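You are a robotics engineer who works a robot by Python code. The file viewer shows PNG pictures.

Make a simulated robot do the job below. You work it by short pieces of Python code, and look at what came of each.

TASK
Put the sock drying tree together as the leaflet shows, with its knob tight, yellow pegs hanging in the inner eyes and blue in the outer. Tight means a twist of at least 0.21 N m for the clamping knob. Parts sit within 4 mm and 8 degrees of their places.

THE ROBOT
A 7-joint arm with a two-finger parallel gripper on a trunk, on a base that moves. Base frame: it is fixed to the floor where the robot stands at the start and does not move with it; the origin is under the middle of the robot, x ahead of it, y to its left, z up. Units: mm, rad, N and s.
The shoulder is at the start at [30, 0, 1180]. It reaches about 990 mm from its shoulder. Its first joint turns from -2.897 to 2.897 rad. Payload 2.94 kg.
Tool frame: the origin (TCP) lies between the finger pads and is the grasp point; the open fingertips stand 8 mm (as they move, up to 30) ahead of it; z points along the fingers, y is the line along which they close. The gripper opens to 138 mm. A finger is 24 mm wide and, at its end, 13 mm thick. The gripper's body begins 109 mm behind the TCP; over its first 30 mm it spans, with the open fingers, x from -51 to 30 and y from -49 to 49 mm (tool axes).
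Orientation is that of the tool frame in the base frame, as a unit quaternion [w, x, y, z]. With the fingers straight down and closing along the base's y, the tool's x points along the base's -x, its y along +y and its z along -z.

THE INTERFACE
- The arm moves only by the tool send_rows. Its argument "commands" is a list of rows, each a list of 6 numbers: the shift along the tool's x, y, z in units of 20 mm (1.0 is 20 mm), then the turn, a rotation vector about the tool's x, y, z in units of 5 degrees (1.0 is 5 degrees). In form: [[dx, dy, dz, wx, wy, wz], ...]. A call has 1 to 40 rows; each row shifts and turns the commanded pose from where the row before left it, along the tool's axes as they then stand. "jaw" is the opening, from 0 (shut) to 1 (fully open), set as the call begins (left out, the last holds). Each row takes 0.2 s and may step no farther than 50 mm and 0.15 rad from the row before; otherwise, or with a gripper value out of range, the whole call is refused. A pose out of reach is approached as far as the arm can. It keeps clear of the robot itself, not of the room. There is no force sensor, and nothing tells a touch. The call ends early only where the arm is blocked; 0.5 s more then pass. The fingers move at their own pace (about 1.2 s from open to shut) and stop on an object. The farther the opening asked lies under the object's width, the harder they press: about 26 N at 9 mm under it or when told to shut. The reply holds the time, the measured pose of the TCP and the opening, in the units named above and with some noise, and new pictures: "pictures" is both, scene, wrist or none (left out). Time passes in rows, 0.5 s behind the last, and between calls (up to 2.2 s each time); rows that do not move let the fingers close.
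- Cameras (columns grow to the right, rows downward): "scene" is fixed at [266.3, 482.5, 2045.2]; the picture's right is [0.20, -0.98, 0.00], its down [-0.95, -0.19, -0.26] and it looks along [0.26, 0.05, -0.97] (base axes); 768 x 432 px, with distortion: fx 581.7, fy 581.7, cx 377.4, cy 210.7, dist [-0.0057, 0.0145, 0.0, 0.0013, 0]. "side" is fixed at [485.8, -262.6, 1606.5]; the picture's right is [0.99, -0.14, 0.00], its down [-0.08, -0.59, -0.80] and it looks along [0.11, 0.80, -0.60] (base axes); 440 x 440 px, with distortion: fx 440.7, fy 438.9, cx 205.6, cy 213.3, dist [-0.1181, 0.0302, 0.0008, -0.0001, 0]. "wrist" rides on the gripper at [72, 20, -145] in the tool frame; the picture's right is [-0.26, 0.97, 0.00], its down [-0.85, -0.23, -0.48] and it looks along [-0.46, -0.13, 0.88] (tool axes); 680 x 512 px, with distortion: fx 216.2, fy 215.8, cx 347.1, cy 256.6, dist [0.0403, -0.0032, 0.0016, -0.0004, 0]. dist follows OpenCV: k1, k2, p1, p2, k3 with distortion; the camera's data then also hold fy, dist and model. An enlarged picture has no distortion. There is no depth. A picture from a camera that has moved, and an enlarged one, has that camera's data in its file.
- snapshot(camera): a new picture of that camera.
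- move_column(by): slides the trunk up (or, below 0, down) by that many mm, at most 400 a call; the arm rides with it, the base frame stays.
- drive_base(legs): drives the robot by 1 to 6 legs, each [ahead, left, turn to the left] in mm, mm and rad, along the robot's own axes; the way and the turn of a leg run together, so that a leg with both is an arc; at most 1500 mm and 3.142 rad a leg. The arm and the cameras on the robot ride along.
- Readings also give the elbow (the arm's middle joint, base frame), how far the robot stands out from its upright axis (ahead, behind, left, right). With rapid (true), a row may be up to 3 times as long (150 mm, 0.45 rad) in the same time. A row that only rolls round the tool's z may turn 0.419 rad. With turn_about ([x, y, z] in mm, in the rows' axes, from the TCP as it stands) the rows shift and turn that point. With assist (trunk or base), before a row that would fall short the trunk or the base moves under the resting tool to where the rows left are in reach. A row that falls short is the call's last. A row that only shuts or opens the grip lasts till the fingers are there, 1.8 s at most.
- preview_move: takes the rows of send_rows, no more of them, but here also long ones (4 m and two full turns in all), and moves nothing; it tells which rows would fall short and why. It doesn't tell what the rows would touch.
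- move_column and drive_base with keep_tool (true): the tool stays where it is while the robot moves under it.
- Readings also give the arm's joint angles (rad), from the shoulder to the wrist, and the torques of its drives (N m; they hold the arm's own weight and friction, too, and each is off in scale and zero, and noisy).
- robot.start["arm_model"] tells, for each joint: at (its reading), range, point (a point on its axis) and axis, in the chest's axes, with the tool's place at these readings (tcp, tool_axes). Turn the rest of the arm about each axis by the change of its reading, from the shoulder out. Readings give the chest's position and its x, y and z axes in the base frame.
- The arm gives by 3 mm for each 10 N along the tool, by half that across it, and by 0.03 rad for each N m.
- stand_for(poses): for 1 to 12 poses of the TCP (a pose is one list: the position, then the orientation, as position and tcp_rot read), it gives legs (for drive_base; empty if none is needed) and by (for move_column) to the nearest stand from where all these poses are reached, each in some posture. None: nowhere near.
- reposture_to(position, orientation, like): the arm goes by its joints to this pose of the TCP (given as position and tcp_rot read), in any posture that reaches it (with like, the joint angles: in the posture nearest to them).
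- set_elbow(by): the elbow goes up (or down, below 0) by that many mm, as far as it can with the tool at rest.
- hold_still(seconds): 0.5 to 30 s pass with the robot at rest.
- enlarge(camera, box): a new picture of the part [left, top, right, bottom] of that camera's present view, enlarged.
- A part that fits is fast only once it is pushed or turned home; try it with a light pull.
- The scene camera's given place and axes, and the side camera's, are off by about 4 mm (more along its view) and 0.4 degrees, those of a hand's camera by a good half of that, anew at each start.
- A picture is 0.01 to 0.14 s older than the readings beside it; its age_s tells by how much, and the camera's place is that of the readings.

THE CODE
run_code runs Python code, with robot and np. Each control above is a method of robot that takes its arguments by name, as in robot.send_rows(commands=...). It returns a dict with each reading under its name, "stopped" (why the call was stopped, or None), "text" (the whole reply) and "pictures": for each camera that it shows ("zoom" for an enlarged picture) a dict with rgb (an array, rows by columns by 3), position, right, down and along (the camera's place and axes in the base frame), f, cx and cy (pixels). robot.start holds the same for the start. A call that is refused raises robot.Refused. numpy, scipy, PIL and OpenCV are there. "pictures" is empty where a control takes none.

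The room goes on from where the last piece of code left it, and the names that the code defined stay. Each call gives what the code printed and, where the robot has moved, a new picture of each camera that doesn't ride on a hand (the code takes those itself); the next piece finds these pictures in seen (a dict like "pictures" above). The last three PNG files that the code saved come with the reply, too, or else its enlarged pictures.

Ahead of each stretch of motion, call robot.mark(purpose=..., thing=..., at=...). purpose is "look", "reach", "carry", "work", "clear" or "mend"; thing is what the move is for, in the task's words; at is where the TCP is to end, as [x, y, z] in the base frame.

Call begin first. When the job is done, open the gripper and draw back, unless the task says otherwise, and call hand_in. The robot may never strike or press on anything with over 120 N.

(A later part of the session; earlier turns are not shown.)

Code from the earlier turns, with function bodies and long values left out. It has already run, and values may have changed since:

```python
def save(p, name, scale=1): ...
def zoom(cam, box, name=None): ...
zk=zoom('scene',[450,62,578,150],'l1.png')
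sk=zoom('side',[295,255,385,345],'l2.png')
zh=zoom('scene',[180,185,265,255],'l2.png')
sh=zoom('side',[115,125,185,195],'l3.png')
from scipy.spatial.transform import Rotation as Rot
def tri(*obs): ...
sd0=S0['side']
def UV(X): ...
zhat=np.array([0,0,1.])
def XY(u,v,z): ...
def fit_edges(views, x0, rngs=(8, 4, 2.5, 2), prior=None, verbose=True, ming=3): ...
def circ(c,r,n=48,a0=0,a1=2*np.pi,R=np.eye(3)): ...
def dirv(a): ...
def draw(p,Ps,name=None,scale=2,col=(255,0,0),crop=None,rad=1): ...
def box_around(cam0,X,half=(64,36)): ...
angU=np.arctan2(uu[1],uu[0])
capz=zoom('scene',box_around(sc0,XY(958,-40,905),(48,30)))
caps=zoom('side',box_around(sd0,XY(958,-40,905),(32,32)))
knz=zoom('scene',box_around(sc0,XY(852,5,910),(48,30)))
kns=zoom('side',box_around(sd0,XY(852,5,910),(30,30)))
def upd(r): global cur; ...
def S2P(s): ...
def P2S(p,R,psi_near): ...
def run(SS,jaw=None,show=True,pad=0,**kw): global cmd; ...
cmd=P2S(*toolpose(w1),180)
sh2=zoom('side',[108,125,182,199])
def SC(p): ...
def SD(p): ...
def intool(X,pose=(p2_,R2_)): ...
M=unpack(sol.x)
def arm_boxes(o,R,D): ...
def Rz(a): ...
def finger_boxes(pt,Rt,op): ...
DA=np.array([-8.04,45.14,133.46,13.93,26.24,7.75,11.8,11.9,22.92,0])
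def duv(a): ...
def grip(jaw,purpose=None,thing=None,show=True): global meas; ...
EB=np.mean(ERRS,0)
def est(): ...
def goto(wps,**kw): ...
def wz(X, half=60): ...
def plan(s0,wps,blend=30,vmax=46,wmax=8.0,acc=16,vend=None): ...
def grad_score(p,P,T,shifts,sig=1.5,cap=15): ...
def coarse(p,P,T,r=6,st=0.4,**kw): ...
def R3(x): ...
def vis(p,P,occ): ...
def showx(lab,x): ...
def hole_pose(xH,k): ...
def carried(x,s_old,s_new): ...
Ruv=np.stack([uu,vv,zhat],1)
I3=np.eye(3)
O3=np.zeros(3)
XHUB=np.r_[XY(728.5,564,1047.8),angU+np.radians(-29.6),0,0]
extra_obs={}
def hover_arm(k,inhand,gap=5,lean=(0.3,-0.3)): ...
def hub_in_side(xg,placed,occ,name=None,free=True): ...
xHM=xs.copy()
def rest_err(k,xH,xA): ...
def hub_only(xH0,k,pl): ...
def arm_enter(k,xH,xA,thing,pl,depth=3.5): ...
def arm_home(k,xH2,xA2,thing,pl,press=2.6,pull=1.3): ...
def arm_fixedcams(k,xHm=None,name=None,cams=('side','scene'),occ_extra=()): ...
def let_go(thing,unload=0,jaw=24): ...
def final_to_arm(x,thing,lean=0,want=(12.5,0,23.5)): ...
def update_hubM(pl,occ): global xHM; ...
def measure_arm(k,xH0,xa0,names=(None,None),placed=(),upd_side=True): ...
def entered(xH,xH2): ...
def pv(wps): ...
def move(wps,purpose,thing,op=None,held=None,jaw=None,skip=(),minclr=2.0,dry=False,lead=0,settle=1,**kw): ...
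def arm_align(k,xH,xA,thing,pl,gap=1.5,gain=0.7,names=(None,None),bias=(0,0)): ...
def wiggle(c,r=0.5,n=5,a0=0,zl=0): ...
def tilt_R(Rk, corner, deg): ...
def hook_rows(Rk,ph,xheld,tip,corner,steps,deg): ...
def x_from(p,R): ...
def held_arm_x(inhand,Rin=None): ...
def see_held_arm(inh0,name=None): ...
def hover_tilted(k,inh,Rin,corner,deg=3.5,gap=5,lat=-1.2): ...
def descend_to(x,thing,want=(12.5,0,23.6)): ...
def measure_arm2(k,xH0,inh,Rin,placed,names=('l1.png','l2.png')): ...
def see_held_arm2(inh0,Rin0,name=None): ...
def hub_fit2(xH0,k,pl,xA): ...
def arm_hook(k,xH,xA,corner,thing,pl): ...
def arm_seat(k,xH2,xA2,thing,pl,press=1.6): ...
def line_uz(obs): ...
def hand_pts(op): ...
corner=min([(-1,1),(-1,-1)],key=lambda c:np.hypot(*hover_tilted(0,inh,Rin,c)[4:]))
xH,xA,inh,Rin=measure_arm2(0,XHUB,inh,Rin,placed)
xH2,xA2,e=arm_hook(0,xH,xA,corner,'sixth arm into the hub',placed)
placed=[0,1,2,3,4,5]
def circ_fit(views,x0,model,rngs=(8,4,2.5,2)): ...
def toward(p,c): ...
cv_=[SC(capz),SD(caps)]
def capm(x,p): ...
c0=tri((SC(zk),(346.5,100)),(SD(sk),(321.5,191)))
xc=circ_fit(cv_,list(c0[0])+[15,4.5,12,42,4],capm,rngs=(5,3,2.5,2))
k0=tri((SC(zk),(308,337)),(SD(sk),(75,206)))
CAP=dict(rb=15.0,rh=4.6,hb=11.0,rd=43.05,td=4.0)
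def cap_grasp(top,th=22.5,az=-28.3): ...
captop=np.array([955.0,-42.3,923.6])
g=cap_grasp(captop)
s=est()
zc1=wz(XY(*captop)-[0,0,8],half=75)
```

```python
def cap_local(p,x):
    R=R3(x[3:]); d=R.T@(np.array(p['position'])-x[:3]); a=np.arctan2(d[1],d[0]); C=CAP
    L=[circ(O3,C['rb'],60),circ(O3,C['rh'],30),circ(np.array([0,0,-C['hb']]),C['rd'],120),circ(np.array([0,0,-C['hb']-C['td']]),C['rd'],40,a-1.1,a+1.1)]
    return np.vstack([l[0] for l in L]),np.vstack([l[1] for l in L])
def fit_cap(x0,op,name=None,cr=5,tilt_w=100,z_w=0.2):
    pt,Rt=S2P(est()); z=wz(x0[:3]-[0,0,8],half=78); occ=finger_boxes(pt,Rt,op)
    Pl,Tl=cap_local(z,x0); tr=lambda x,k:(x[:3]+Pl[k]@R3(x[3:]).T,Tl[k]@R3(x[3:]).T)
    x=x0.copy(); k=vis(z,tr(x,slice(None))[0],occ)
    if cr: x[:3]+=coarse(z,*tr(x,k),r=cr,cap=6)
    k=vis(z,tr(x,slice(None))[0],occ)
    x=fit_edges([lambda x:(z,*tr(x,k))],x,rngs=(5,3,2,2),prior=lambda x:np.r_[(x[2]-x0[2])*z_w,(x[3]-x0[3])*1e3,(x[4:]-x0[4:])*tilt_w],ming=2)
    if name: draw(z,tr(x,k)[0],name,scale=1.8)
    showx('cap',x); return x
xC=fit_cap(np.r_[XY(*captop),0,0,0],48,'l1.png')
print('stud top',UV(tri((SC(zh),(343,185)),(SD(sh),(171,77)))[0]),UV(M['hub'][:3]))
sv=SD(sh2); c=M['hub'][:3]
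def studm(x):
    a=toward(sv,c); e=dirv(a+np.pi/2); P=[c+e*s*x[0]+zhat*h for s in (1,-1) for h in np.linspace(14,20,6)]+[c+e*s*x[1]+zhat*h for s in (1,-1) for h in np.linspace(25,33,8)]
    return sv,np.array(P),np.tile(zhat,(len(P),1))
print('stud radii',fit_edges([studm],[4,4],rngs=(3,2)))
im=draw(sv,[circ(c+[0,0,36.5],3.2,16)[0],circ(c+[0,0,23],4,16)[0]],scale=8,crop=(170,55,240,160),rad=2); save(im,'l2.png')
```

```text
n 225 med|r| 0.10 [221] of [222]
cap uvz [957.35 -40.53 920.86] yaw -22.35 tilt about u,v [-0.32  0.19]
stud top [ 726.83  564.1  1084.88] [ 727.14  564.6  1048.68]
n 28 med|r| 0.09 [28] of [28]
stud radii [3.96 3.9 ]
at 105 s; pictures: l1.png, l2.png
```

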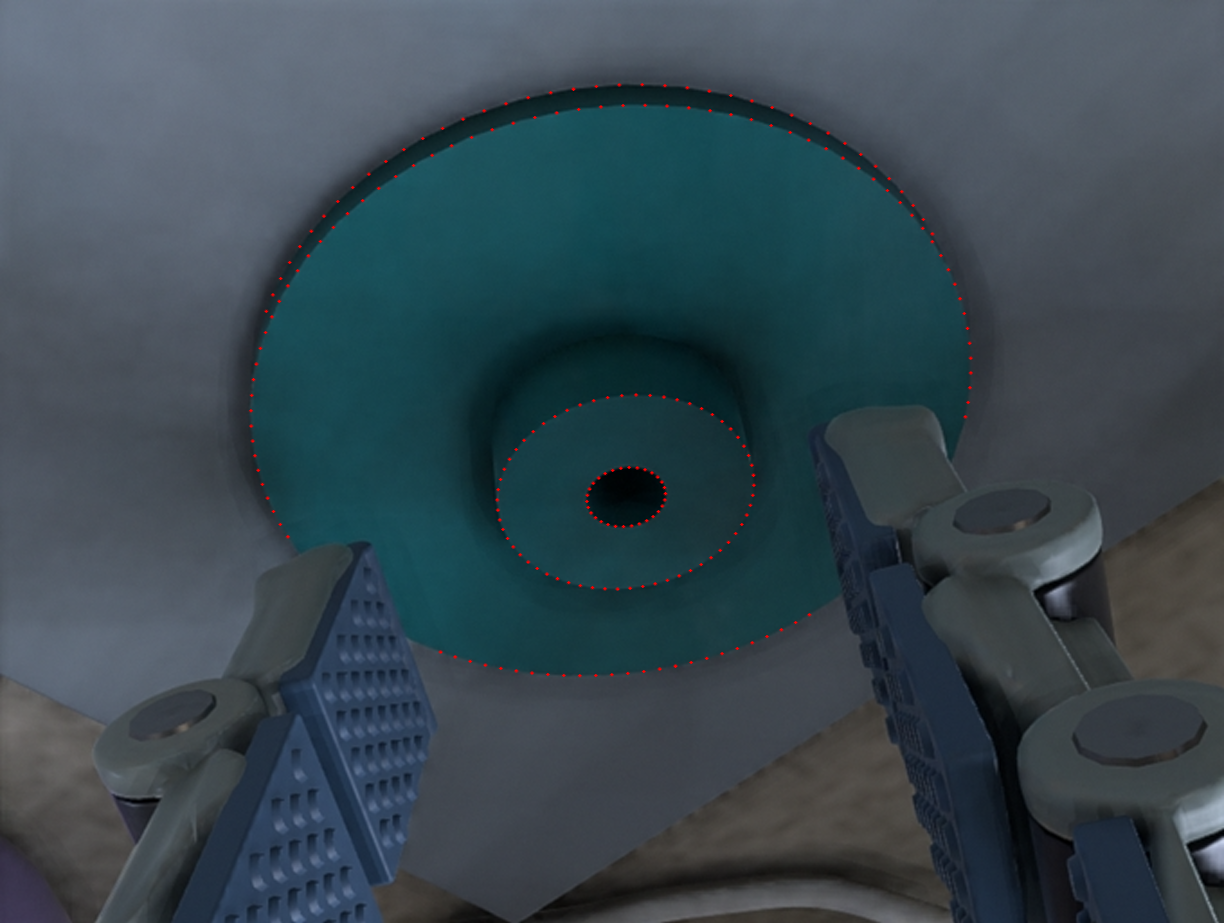

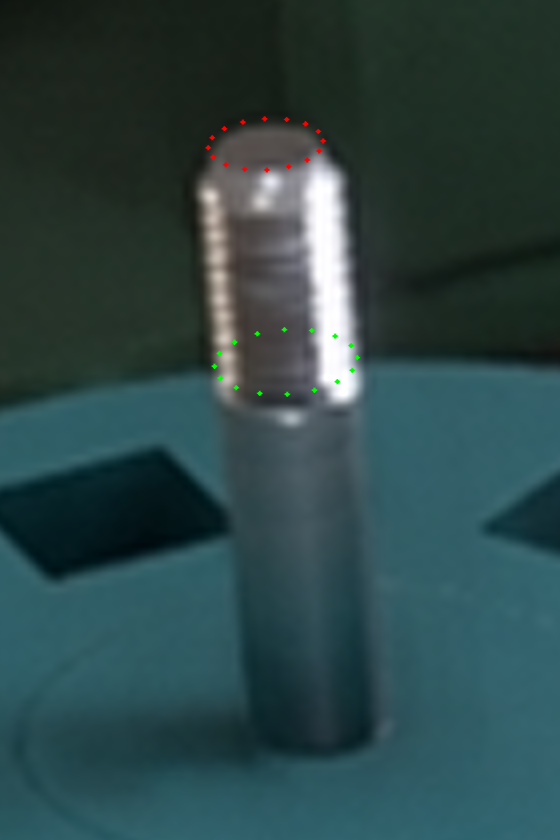

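```python
g=cap_grasp(UV(xC[:3]))+[0,0,0.4,0,0,0]
goto([g],purpose='reach',thing='cap of the drying tree',acc=8,vend=4)
xC=fit_cap(xC,48,cr=2); print('want',cap_grasp(UV(xC[:3]))-est())
dl=cap_grasp(UV(xC[:3]))-est()
if abs(dl[2])<1.1 and np.hypot(*dl[:2])<2:
    grip(0); xC=fit_cap(xC,30,'l1.png',cr=2,tilt_w=20)
    pt,Rt=S2P(est()); cap_in=intool(xC[:3],(pt,Rt)); capR=Rt.T@R3(xC[3:]); print(cap_in,capR[:,2])
    save(zoom('side',box_around(sd0,xC[:3],(30,30))),'l2.png',2)
```

```text
rows 3 t 105.7 at [949.73 -37.42 945.83 151.5   19.91 -10.39] err [-2.64 -0.42  0.52 -0.25  0.01  0.06] open 47.8 
  q [ 0.44  1.33 -0.16  0.57  0.19  0.85 -0.05] tau [  0.94 -25.81  -0.64  -8.13   0.    -0.61   0.04] chest z 1227.0
n 218 med|r| 0.14 [214] of [214]
cap uvz [955.93 -41.58 921.11] yaw -22.35 tilt about u,v [-0.35  0.17]
want [-1.42 -1.05 -0.15  0.    0.    0.  ]
rows 1 t 106.7 at [949.55 -37.59 945.74 151.5   19.91 -10.4 ] err [-2.82 -0.6   0.43 -0.25  0.01  0.05] open 29.1 
  q [ 0.44  1.33 -0.16  0.57  0.19  0.85 -0.05] tau [  0.33 -24.04  -0.87  -7.6    0.02  -0.34   0.07] chest z 1227.0
n 185 med|r| 0.13 [181] of [181]
cap uvz [956.79 -40.1  921.2 ] yaw -22.35 tilt about u,v [-0.32  0.12]
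[ 2.98  0.12 22.5 ] [-0.38  0.01 -0.92]
at 107 s; pictures: scene, side, l1.png, l2.png
```

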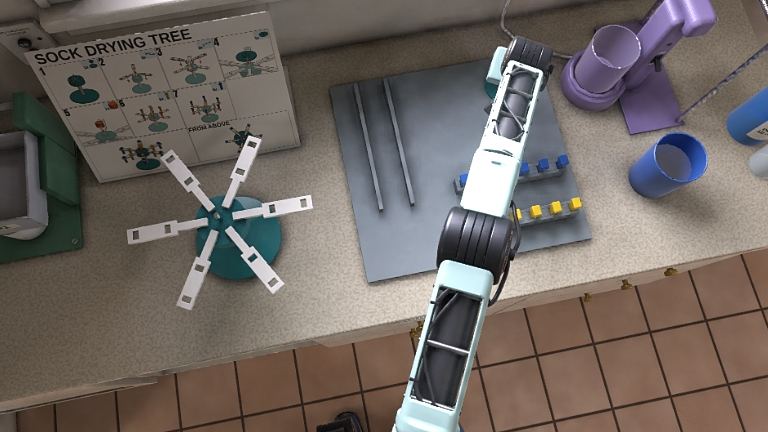

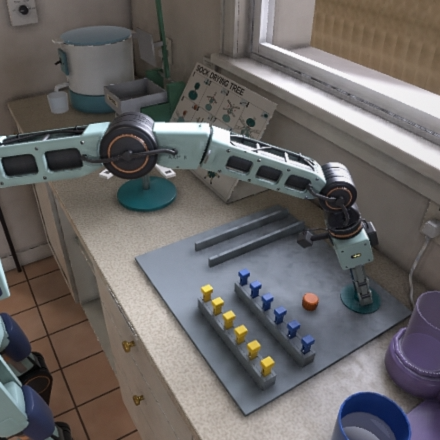

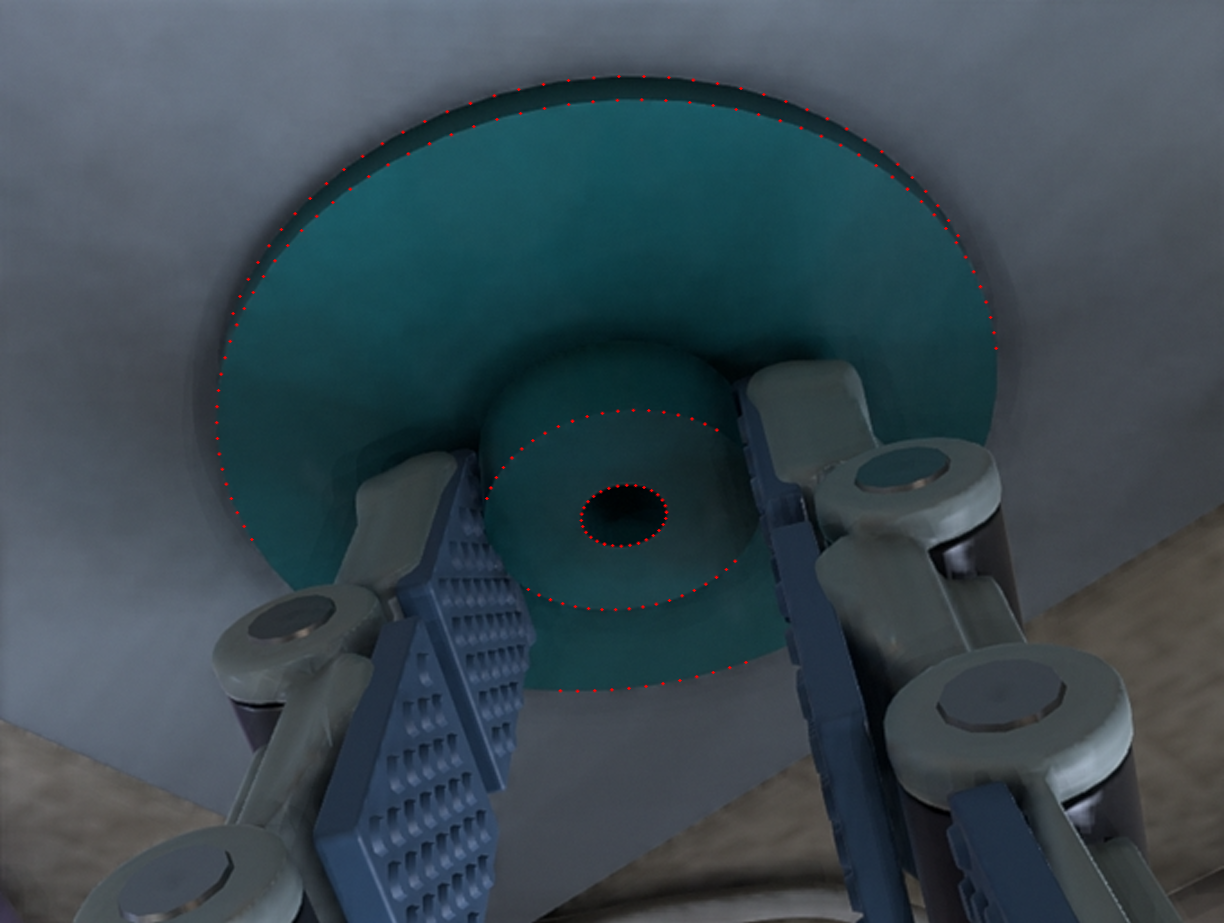

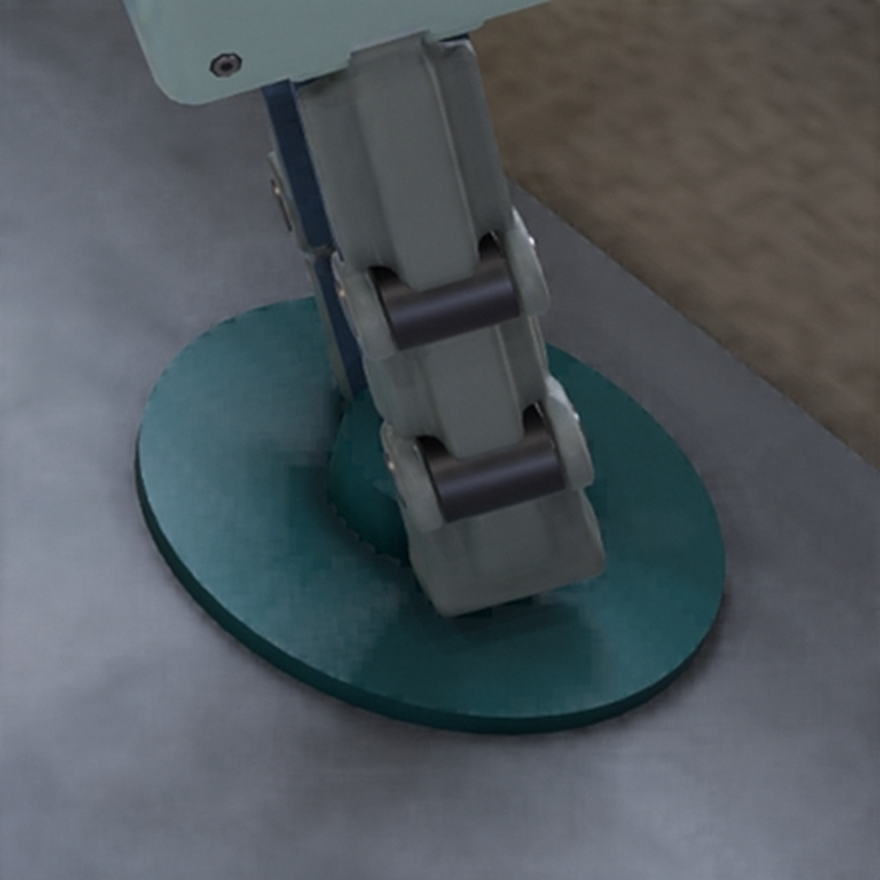

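```python
del extra_obs['capdisc']
HELD_CAP=np.vstack([cap_in+circ(np.array([0,0,-15.]),r,36)[0]@capR.T for r in (43,25,10)])
def tool_for_cap(ptop,az,cin,cR):
    # cap level, tool leaning toward azimuth az
    up=cR[:,2]; s=np.r_[0,0,0,az+180,22.5*duv(az)]; R=S2P(s)[1]; a=np.cross(R@up,R3(XHUB[3:])[:,2])
    R=Rot.from_rotvec(a).as_matrix()@R; return P2S(ptop-R@cin,R,az+180)
XHUB[:3]=XY(727.3,562.9,1049.0)
tg=tool_for_cap(XHUB[:3]+[0,0,36.2+15+8],24.6,cap_in,capR); print(tg)
s=est()
move([s+[-22,10,75,0,0,0],np.r_[810,260,1165,178,21,0],tg+[0,-12,30,0,0,0],tg],'carry','cap onto the stud',op=30,held=HELD_CAP,skip=('counter',),blend=[(60,100),160,(90,26)],vend=8)
xC=fit_cap(x_from(*(lambda p,R:(p+R@cap_in,R@capR))(*S2P(est()))),30,'l1.png',cr=1.5,tilt_w=20)
zH=wz(XHUB[:3]-dirv(angU+np.radians(24.6))*12,half=90); draw(zH,circ(XHUB[:3],45.05,72)[0],'l2.png',scale=1.8)
sC=SD(zoom('side',box_around(sd0,XHUB[:3]+[0,0,25],(32,32)))); save(sC,'l3.png',2.2)
```

```text
[ 722.12  560.31 1130.15  204.56   20.2     9.47]
rows 20 clear [('stud', (9.2, 19)), ('placed0_0', (36.2, 19)), ('placed1_0', (36.2, 19)), ('placed2_0', (36.2, 19))]
rows 21 t 111.3 at [ 724.56  561.69 1130.78  204.37   20.35    9.52] err [ 1.64  0.95 -1.54 -0.24  0.06 -0.17] open 29.1 
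  q [-0.28  0.27  0.18  1.96 -0.09  0.53  0.07] tau [  0.62 -13.89   0.37  -6.86  -0.01  -0.54   0.02] chest z 1227.0
n 181 med|r| 0.08 [177] of [182]
cap uvz [ 727.3   562.91 1108.16] yaw 30.54 tilt about u,v [-0.3   0.04]
at 111 s; pictures: scene, side, l1.png, l2.png, l3.png
```

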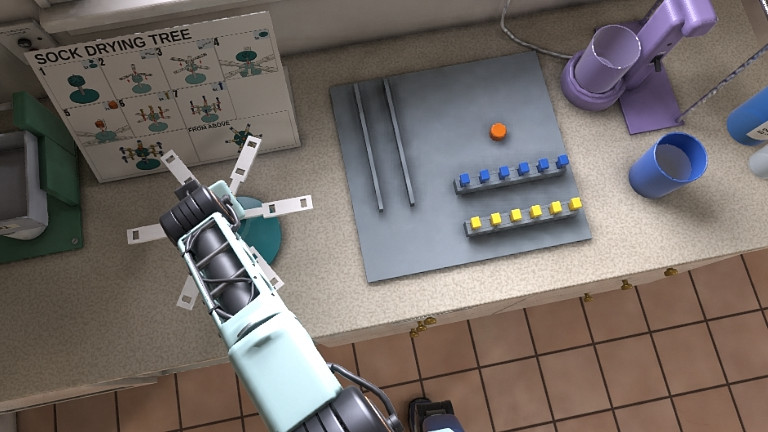

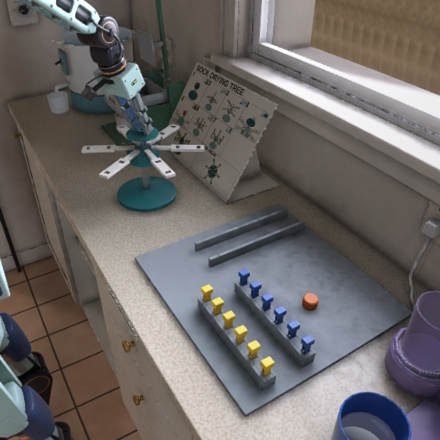

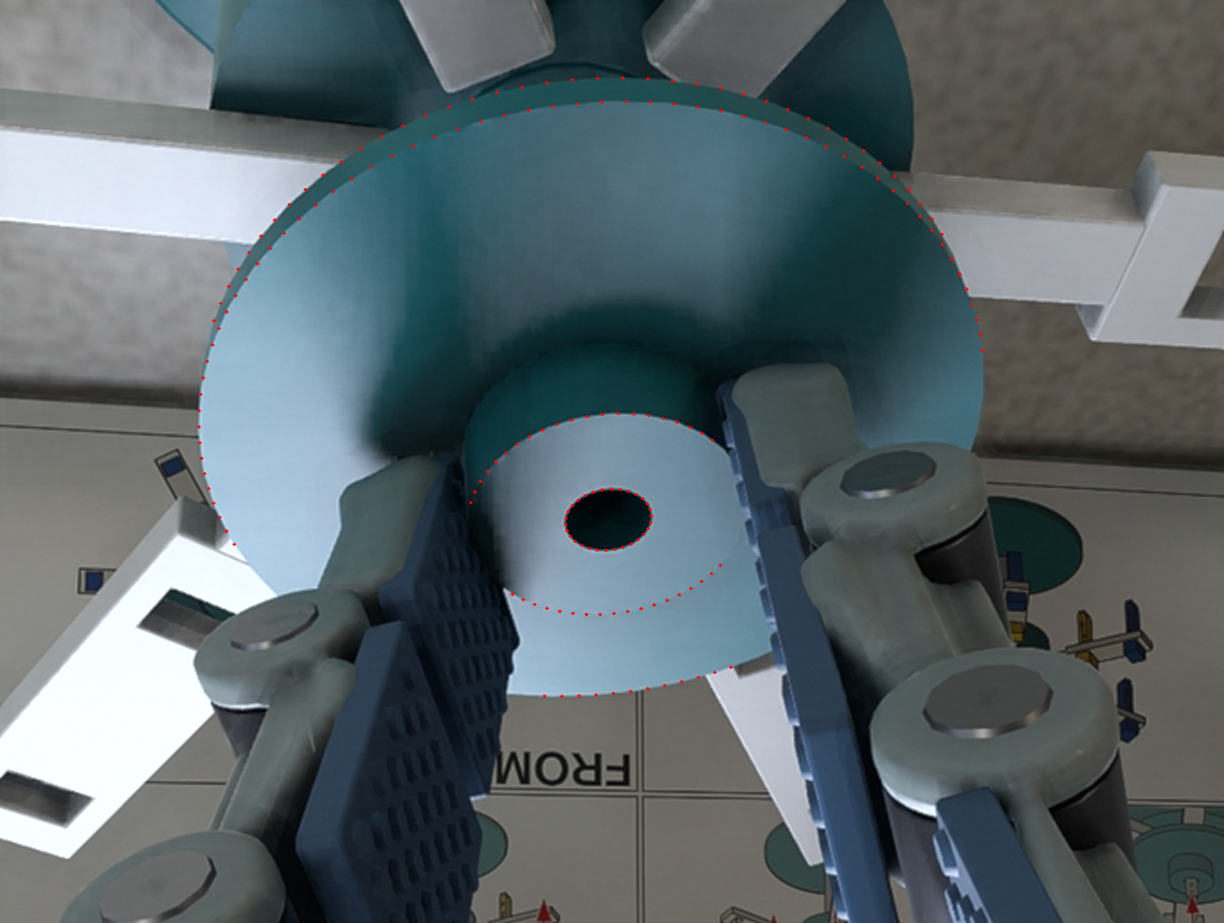

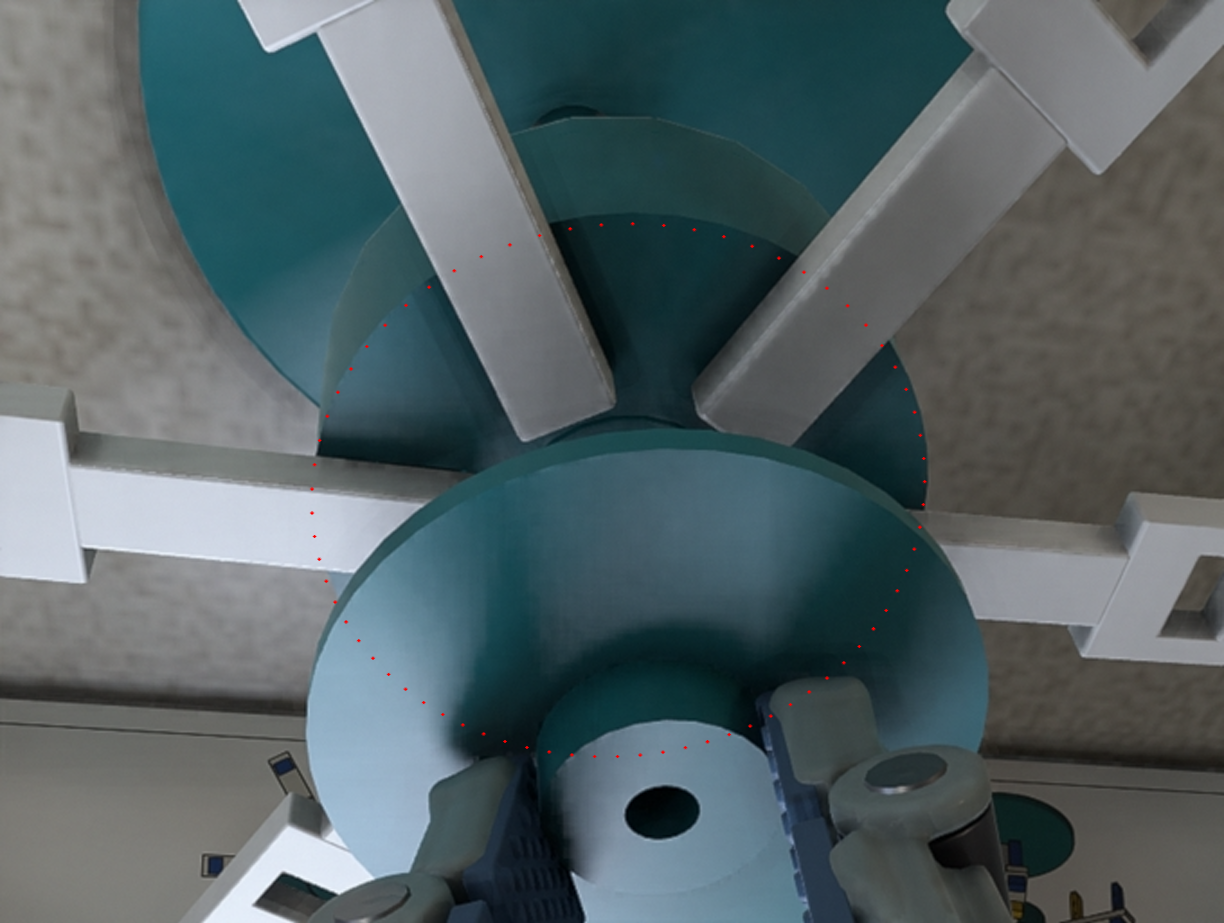

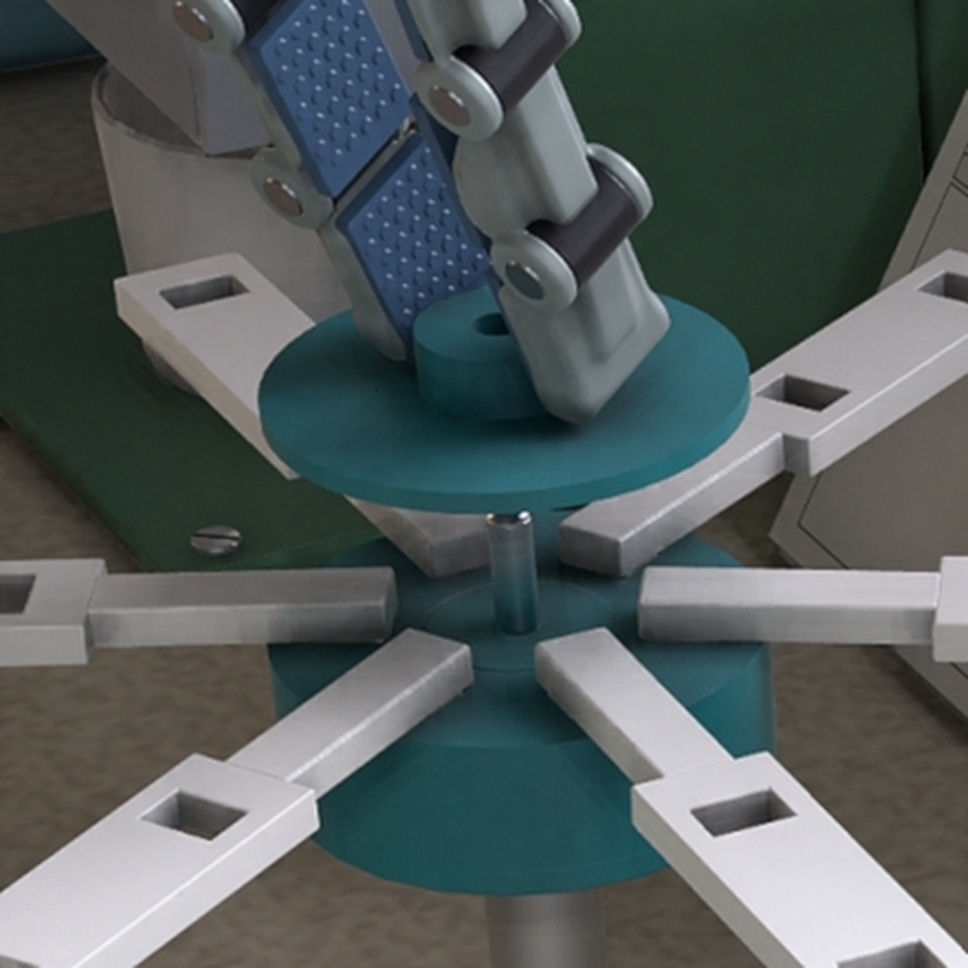

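```python
def tree_occ(xH,grow=1):
    oc=[]
    for j in range(6):
        Rk,ph=hole_pose(xH,j); oc+=arm_boxes(ph+Rk@[0,0,8.3],Rk,DA+np.array([-.5,0,0,1,1,1,0,0,0,0])*grow)[:2]
    return oc
def disc_hides(p,P,c,r,R=I3):
    o=np.array(p['position']); n=R[:,2]; t=((c-o)@n)/((P-o)@n); Q=o+(P-o)*t[:,None]; return (t<1)&(np.linalg.norm(Q-c,axis=1)<r)
pt,Rt=S2P(est()); occ=finger_boxes(pt,Rt,30)
def rim_pts(p,x,xcap):
    P,T=circ(x[:3],45.05,200,R=R3(x[3:])); k=vis(p,P,occ+tree_occ(x,2))&~disc_hides(p,P,xcap[:3]-[0,0,13],46); return k
k=rim_pts(zH,XHUB,xC); x=XHUB.copy(); rim=lambda x,k:tuple(a[k] for a in circ(x[:3],45.05,200,R=R3(XHUB[3:])))
x[:3]+=coarse(zH,*rim(x,k),r=4,cap=6); k=rim_pts(zH,x,xC)
xw=fit_edges([lambda y:(zH,*rim(y,k))],x[:3],rngs=(4,3,2,2),prior=lambda y:(y[2:]-1049)*0.2,ming=2); print('hub (wrist)',UV(xw),'cap-hub',UV(xC[:3]-xw))
draw(zH,rim(xw,k)[0],'l1.png',scale=1.6)
# side: hub rim + stud, and cap, each at its known height
ks=rim_pts(sC,xHM,np.r_[xHM[:3]+[0,0,59]]); a=toward(sC,xHM[:3]); e=dirv(a+np.pi/2)
near=np.cos(np.linspace(0,2*np.pi,200,endpoint=False)+xHM[3]-a)>-0.3; ks&=near
def hs(y):
    c=np.r_[y,xHM[2]]; P,T=circ(c,45.05,200,R=R3(xHM[3:])); Ps=np.array([c+e*s*3.96+zhat*h for s in (1,-1) for h in np.linspace(3,19,14)])
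    return sC,np.vstack([P[ks],Ps]),np.vstack([T[ks],np.tile(zhat,(28,1))])
yh=fit_edges([hs],xHM[:2],rngs=(3,2,2),ming=2); print('stand in side',UV(np.r_[yh,0]-np.r_[xHM[:2],0]))
xc0=xC.copy(); xc0[:3]+=np.r_[yh,xHM[2]]-xw; xc0[4:]=xC[4:]-XHUB[4:]
Pl,Tl=cap_local(sC,xc0); kc=vis(sC,xc0[:3]+Pl@R3(xc0[3:]).T,[(b[0]+xc0[:3]-xC[:3],)+tuple(b[1:]) for b in occ])
cs=lambda y:(sC,np.r_[y,xc0[2]]+Pl[kc]@R3(xc0[3:]).T,Tl[kc]@R3(xc0[3:]).T)
yc=fit_edges([cs],xc0[:2],rngs=(4,3,2,2),ming=2); print('cap-hub (side, at wrist height)',UV(np.r_[yc-yh,xc0[2]-xHM[2]]))
draw(sC,[hs(yh)[1],cs(yc)[1]],'l2.png',scale=2.2)
```

```text
n 54 med|r| 0.09 [53] of [54]
hub (wrist) [ 726.03  563.04 1048.75] cap-hub [ 1.27 -0.13 59.41]
n 73 med|r| 0.17 [73] of [75]
stand in side [-0.16  0.03  0.  ]
n 153 med|r| 0.08 [153] of [155]
cap-hub (side, at wrist height) [ 1.18 -1.12 59.41]
at 111 s; pictures: l1.png, l2.png
```

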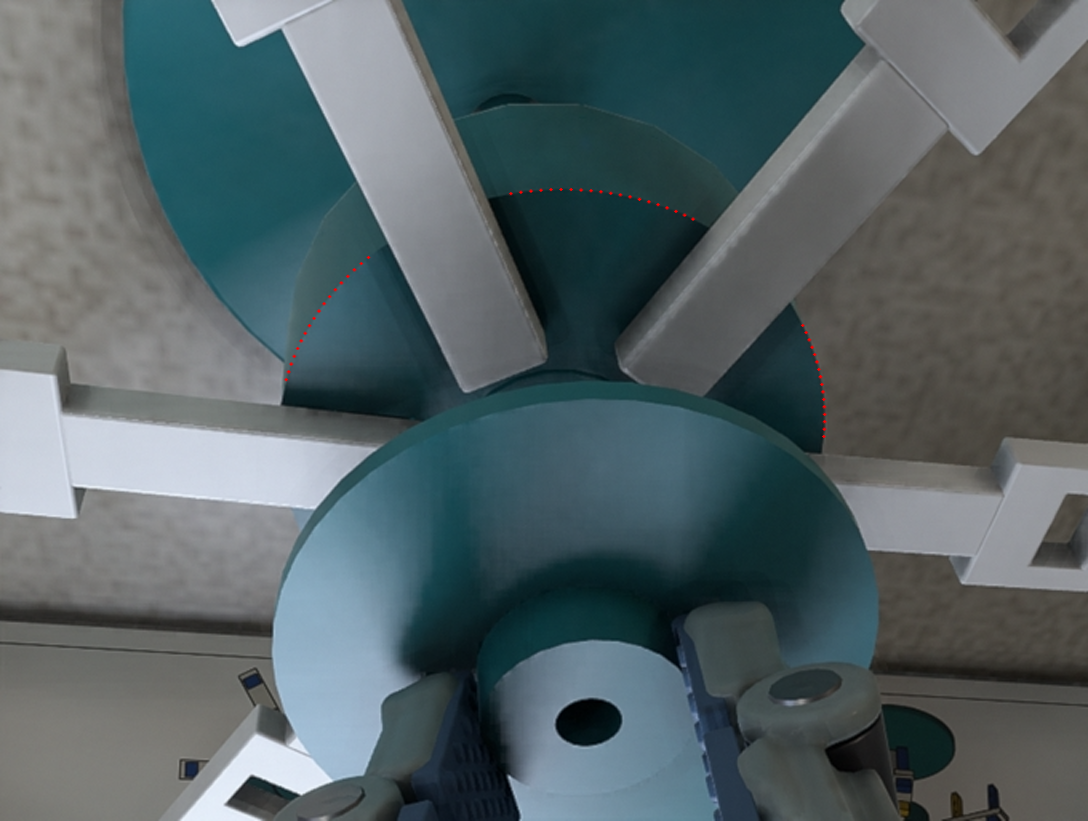

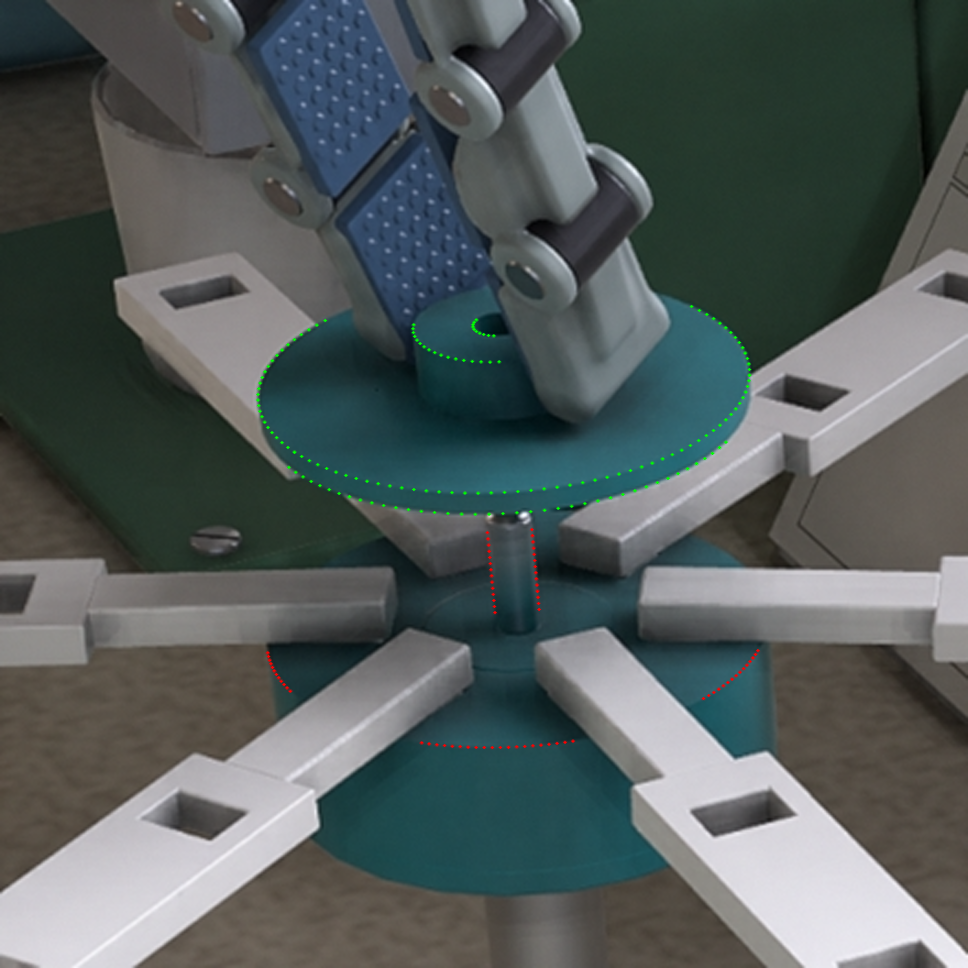

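```python
def cap_vs_hub(xC0,xH0,name=None):
    pt,Rt=S2P(est()); occ=finger_boxes(pt,Rt,30); z=wz(xH0[:3]-dirv(angU+np.radians(24.6))*12,half=90)
    P,T=circ(xH0[:3],45.05,200,R=R3(xH0[3:])); k=vis(z,P,occ+tree_occ(xH0,3))&~disc_hides(z,P,xC0[:3]-[0,0,13],48)
    rim=lambda y:tuple(a[k] for a in circ(y,45.05,200,R=R3(xH0[3:])))
    best=max(((grad_score(z,*rim(xH0[:3]),[np.array([a,b,c])],cap=6)[0],a,b,c) for a in np.arange(-1.2,1.3,.4) for b in np.arange(-1.2,1.3,.4) for c in np.arange(-4.5,1.6,.75)))
    y=fit_edges([lambda y:(z,*rim(y))],xH0[:3]+best[1:],rngs=(3,2,2),prior=lambda y:(y[:2]-xH0[:2])*0.7,ming=2)
    if name: draw(z,rim(y)[0],name,scale=1.5)
    return y
xHc=XHUB.copy(); xHc[:3]=xw; c0=cmd.copy(); s_old=est()
dl=np.array([-1.6,0.1,0,0,0,0]); axv=np.r_[UV(R3(XHUB[3:])[:,2]),0,0,0]
SS=[c0+dl*0.8-axv*3,c0+dl-axv*6,c0+dl-axv*8,c0+dl-axv*9.7,c0+dl-axv*11]
robot.mark(purpose='carry',thing='cap onto the stud',at=[float(x) for x in S2P(SS[-1]+EB)[0]]); run(SS,show=False)
xC2=fit_cap(carried(xC,s_old,est()),30,cr=1.5,tilt_w=20); print('in-hand change',UV(xC2[:3]-carried(xC,s_old,est())[:3]))
y=cap_vs_hub(xC2,xHc,'l1.png'); print('hub shift',UV(y-xw),'cap-hub',UV(xC2[:3]-y),cur['tau'])
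save(zoom('side',box_around(sd0,XHUB[:3]+[0,0,25],(32,32))),'l2.png',2)
```

```text
n 180 med|r| 0.07 [176] of [180]
cap uvz [ 725.69  562.97 1097.16] yaw 30.54 tilt about u,v [-0.29  0.05]
in-hand change [ 0.   -0.   -0.01]
n 42 med|r| 0.11 [40] of [44]
hub shift [ 0.53 -0.08  1.69] cap-hub [-0.87  0.01 46.71] [ -0.11 -13.09   0.1   -6.02  -0.1    0.06   0.08]
at 113 s; pictures: scene, side, l1.png, l2.png
```

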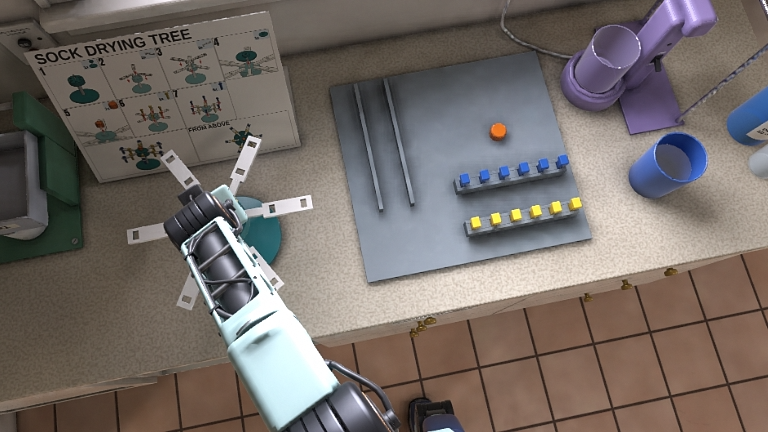

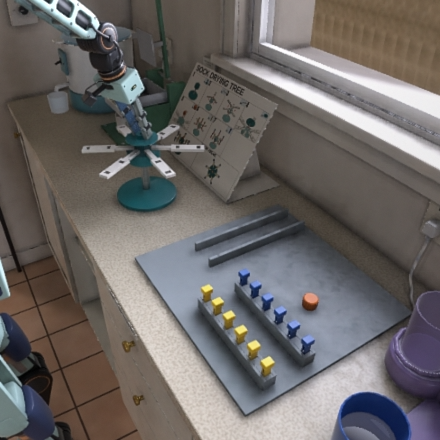

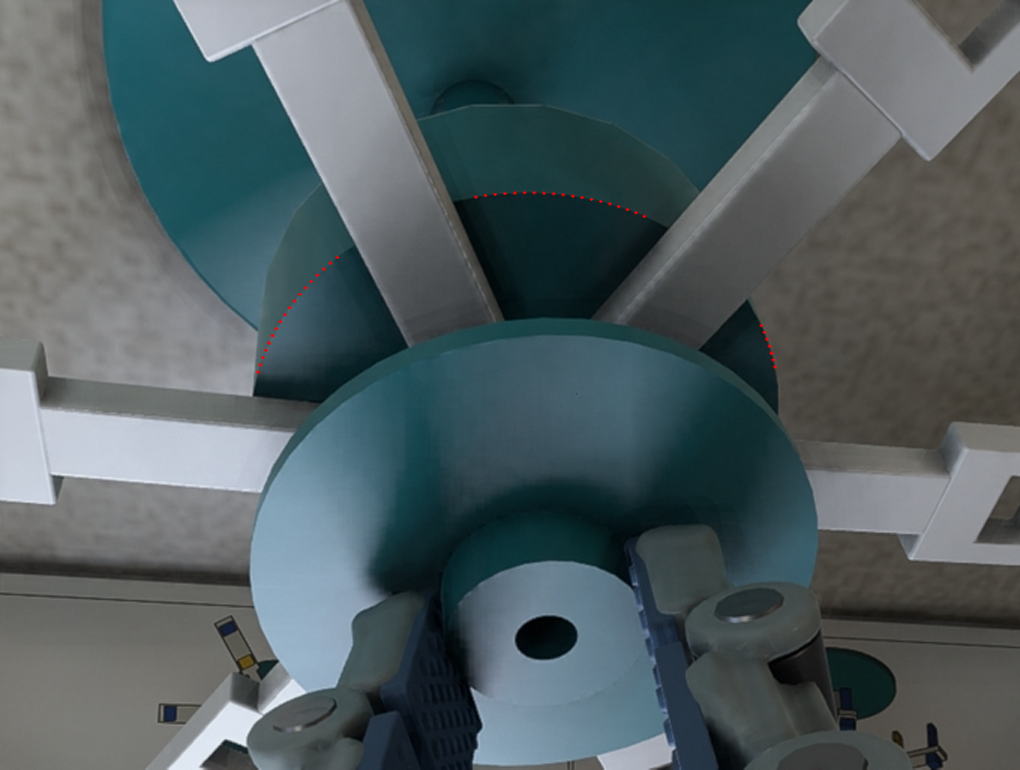

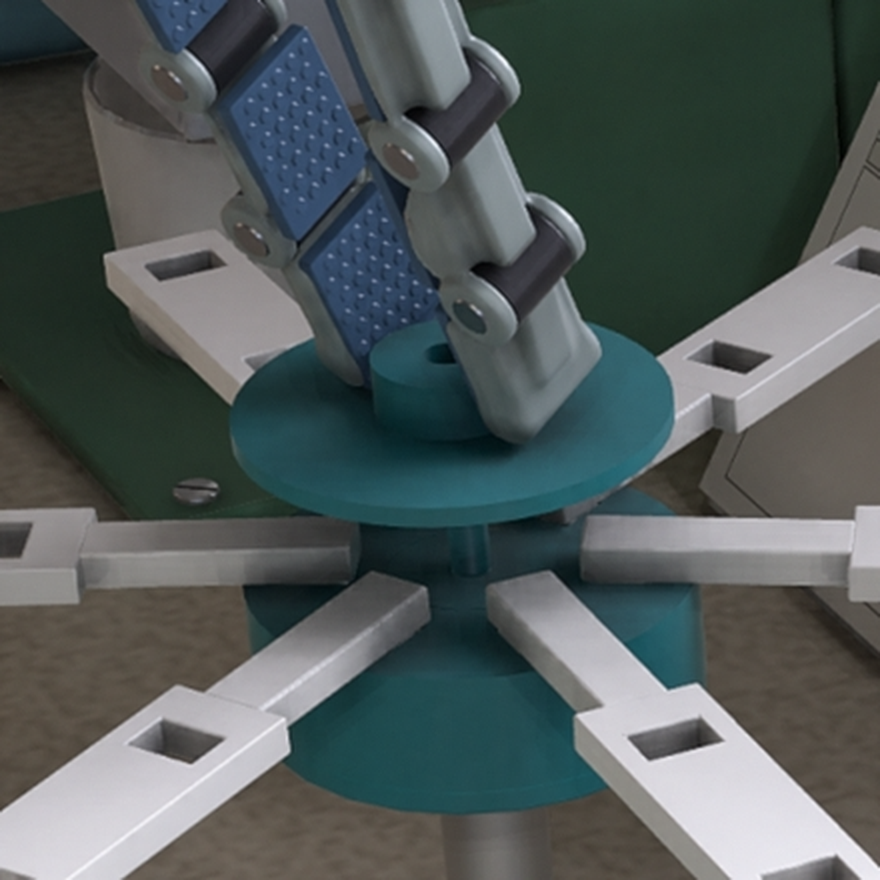

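```python
c0=cmd.copy(); s_old=est(); t1=c0+[0.6,0,0,0,0,0]-axv*3; t2=c0+[0.7,0,0,0,0,0]-axv*(46.7-23.3+1.6)
robot.mark(purpose='carry',thing='cap down onto the arms',at=[float(x) for x in S2P(t2+EB)[0]]); run(np.vstack([[t1],plan(t1,[t2],acc=7,vend=3)]),show=False)
xC3=fit_cap(carried(xC2,s_old,est()),30,'l1.png',cr=1.5,tilt_w=20); print('in-hand change',UV(xC3[:3]-carried(xC2,s_old,est())[:3]),cur['tau'])
def cap_in_side(xc0,occ,name=None):
    z=SD(zoom('side',box_around(sd0,xHM[:3]+[0,0,15],(30,30)))); Pl,Tl=cap_local(z,xc0); kc=vis(z,xc0[:3]+Pl,occ)
    a=toward(z,xHM[:3]); e=dirv(a+np.pi/2)
    f=lambda y:(z,xc0[:3]+e*y[0]+zhat*y[1]+Pl[kc],Tl[kc])
    y=fit_edges([f],[0,0],rngs=(6,4,2,2),ming=2)
    if name: draw(z,f(y)[1],name,scale=2.2)
    print('cap sideways %.2f, top above hub %.2f'%(y[0],xc0[2]+y[1]-xHM[2])); return y
xHM[:2]=yh
cap_in_side(np.r_[xHM[:3]+[0,0,23.3],0,0,0],finger_boxes(*S2P(est()),30),'l2.png')
```

```text
n 175 med|r| 0.16 [171] of [183]
cap uvz [ 726.25  562.87 1072.3 ] yaw 30.54 tilt about u,v [-0.32  0.08]
in-hand change [-0.1  -0.03  0.14] [  0.11 -13.25   1.22  -5.11   0.13   0.47   0.  ]
n 145 med|r| 0.27 [145] of [152]
cap sideways -0.73, top above hub 23.88
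at 114 s; pictures: scene, side, l1.png, l2.png
```

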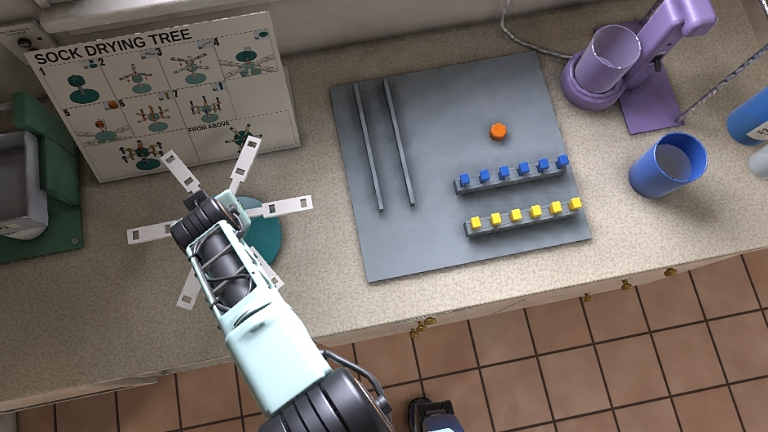

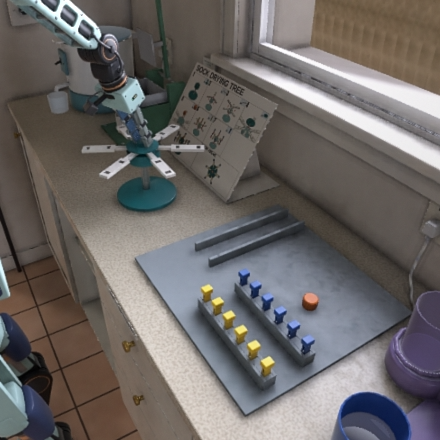

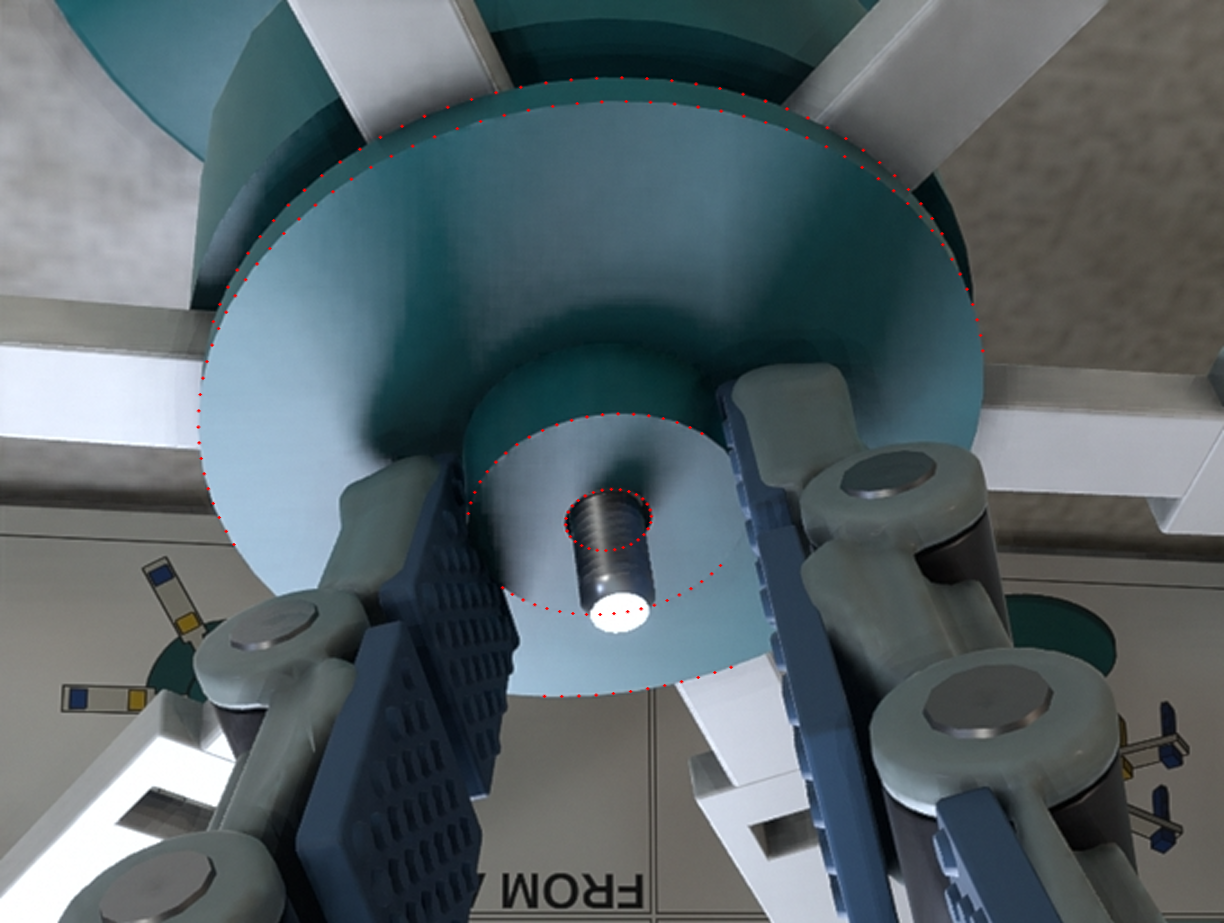

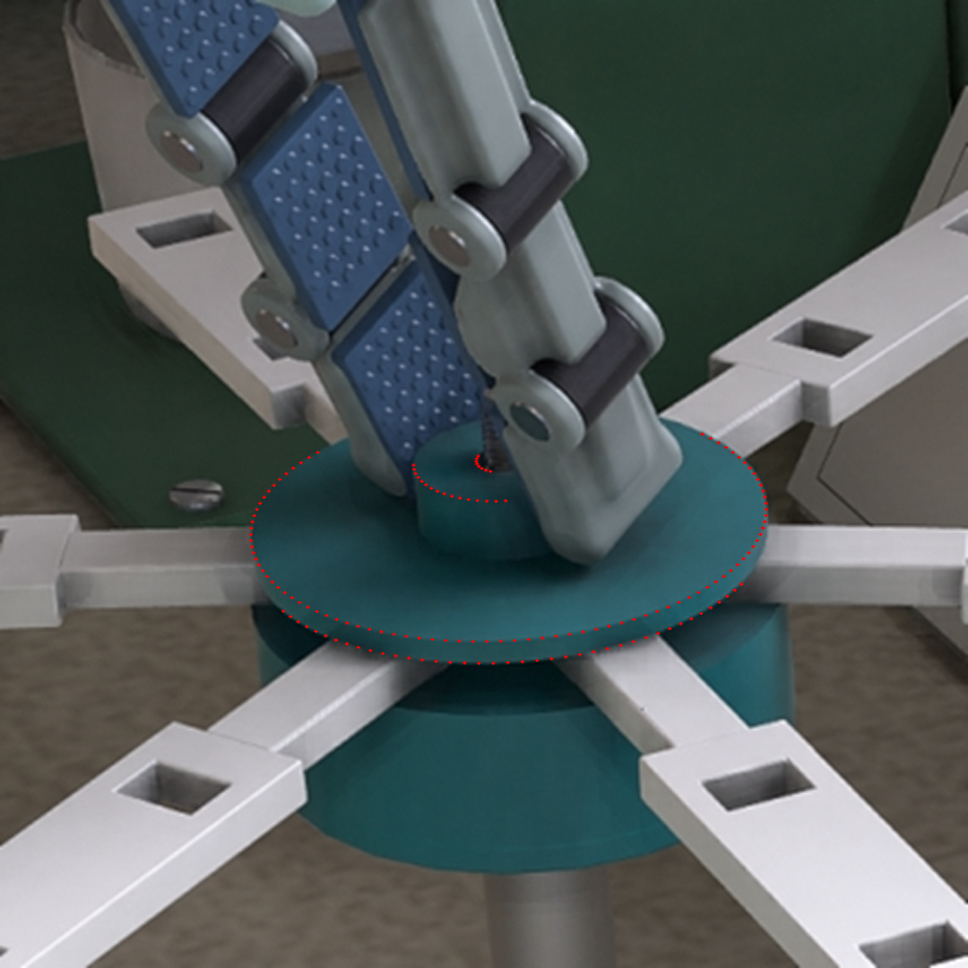

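```python
kv=[SC(knz),SD(kns)]
def knob_local(p,x,K):
    R=R3(x[3:]); d=R.T@(np.array(p['position'])-x[:3]); a=np.arctan2(d[1],d[0])
    rt,rb,ch,H=K[:4]
    L=[circ(O3,rt,60),circ(np.array([0,0,-ch]),rb,30,a+np.pi/2+.2,a+1.5*np.pi-.2),circ(np.array([0,0,-H]),rb,30,a-1.2,a+1.2)]
    return np.vstack([l[0] for l in L]),np.vstack([l[1] for l in L])
def km(x,p):
    P,T=knob_local(p,np.r_[x[:3],0,0,0],x[3:]); return P+x[:3],T
xk=circ_fit(kv,list(k0[0])+[14,16,2,21],km,rngs=(4,3,2.5,2)); print(UV(xk[:3]),xk[3:])
draw(kv[0],km(xk,kv[0])[0],'l2.png',scale=3,crop=(280,110,500,330)); draw(kv[1],km(xk,kv[1])[0],'l3.png',scale=4,crop=(140,130,320,300))
extra_obs['cap']=(XHUB[:3]+[0,0,10],Ruv,[41,41,2]); extra_obs['boss']=(XHUB[:3]+[0,0,17.5],Rz(angU+np.radians(24.6)),[13,15,5.5])
let_go('cap',unload=0.8,jaw=46)
s=est(); R_=S2P(s)[1]; back=-UV(R_[:,2]); g=np.r_[849.5,3.5,928+29+4,285,0,0]
move([s+np.r_[back*30+[0,0,45],0,0,0],np.r_[810,110,1120,268,4,0],g+[0,0,55,0,0,0],g],'reach','clamping knob',op=46,jaw=50,skip=('cap','boss'),blend=[(50,90),(160,80),(60,45)],vend=8)
zk1=wz(xk[:3]-[0,0,8],half=60); save(zk1,'l1.png',1.8)
```

```text
n 236 med|r| 0.23 [116, 120] of [120, 120]
[847.82   2.06 929.22] [13.86 15.94  2.08 22.2 ]
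rows 19 clear [('knob', (2.3, 18)), ('placed5_0', (9.5, 0)), ('placed3_0', (9.8, 0)), ('placed2_0', (13.8, 0))]
rows 20 t 119.2 at [847.43   5.19 960.36 284.73   0.13   0.45] err [-2.86  1.26 -2.82 -0.31  0.04  0.23] open 50.5 
  q [ 0.56  1.25  0.18  0.64 -0.17  1.26 -2.29] tau [  0.19 -25.64   0.46  -7.11  -0.05  -0.14   0.13] chest z 1228.3
at 119 s; pictures: scene, side, l2.png, l3.png, l1.png
```

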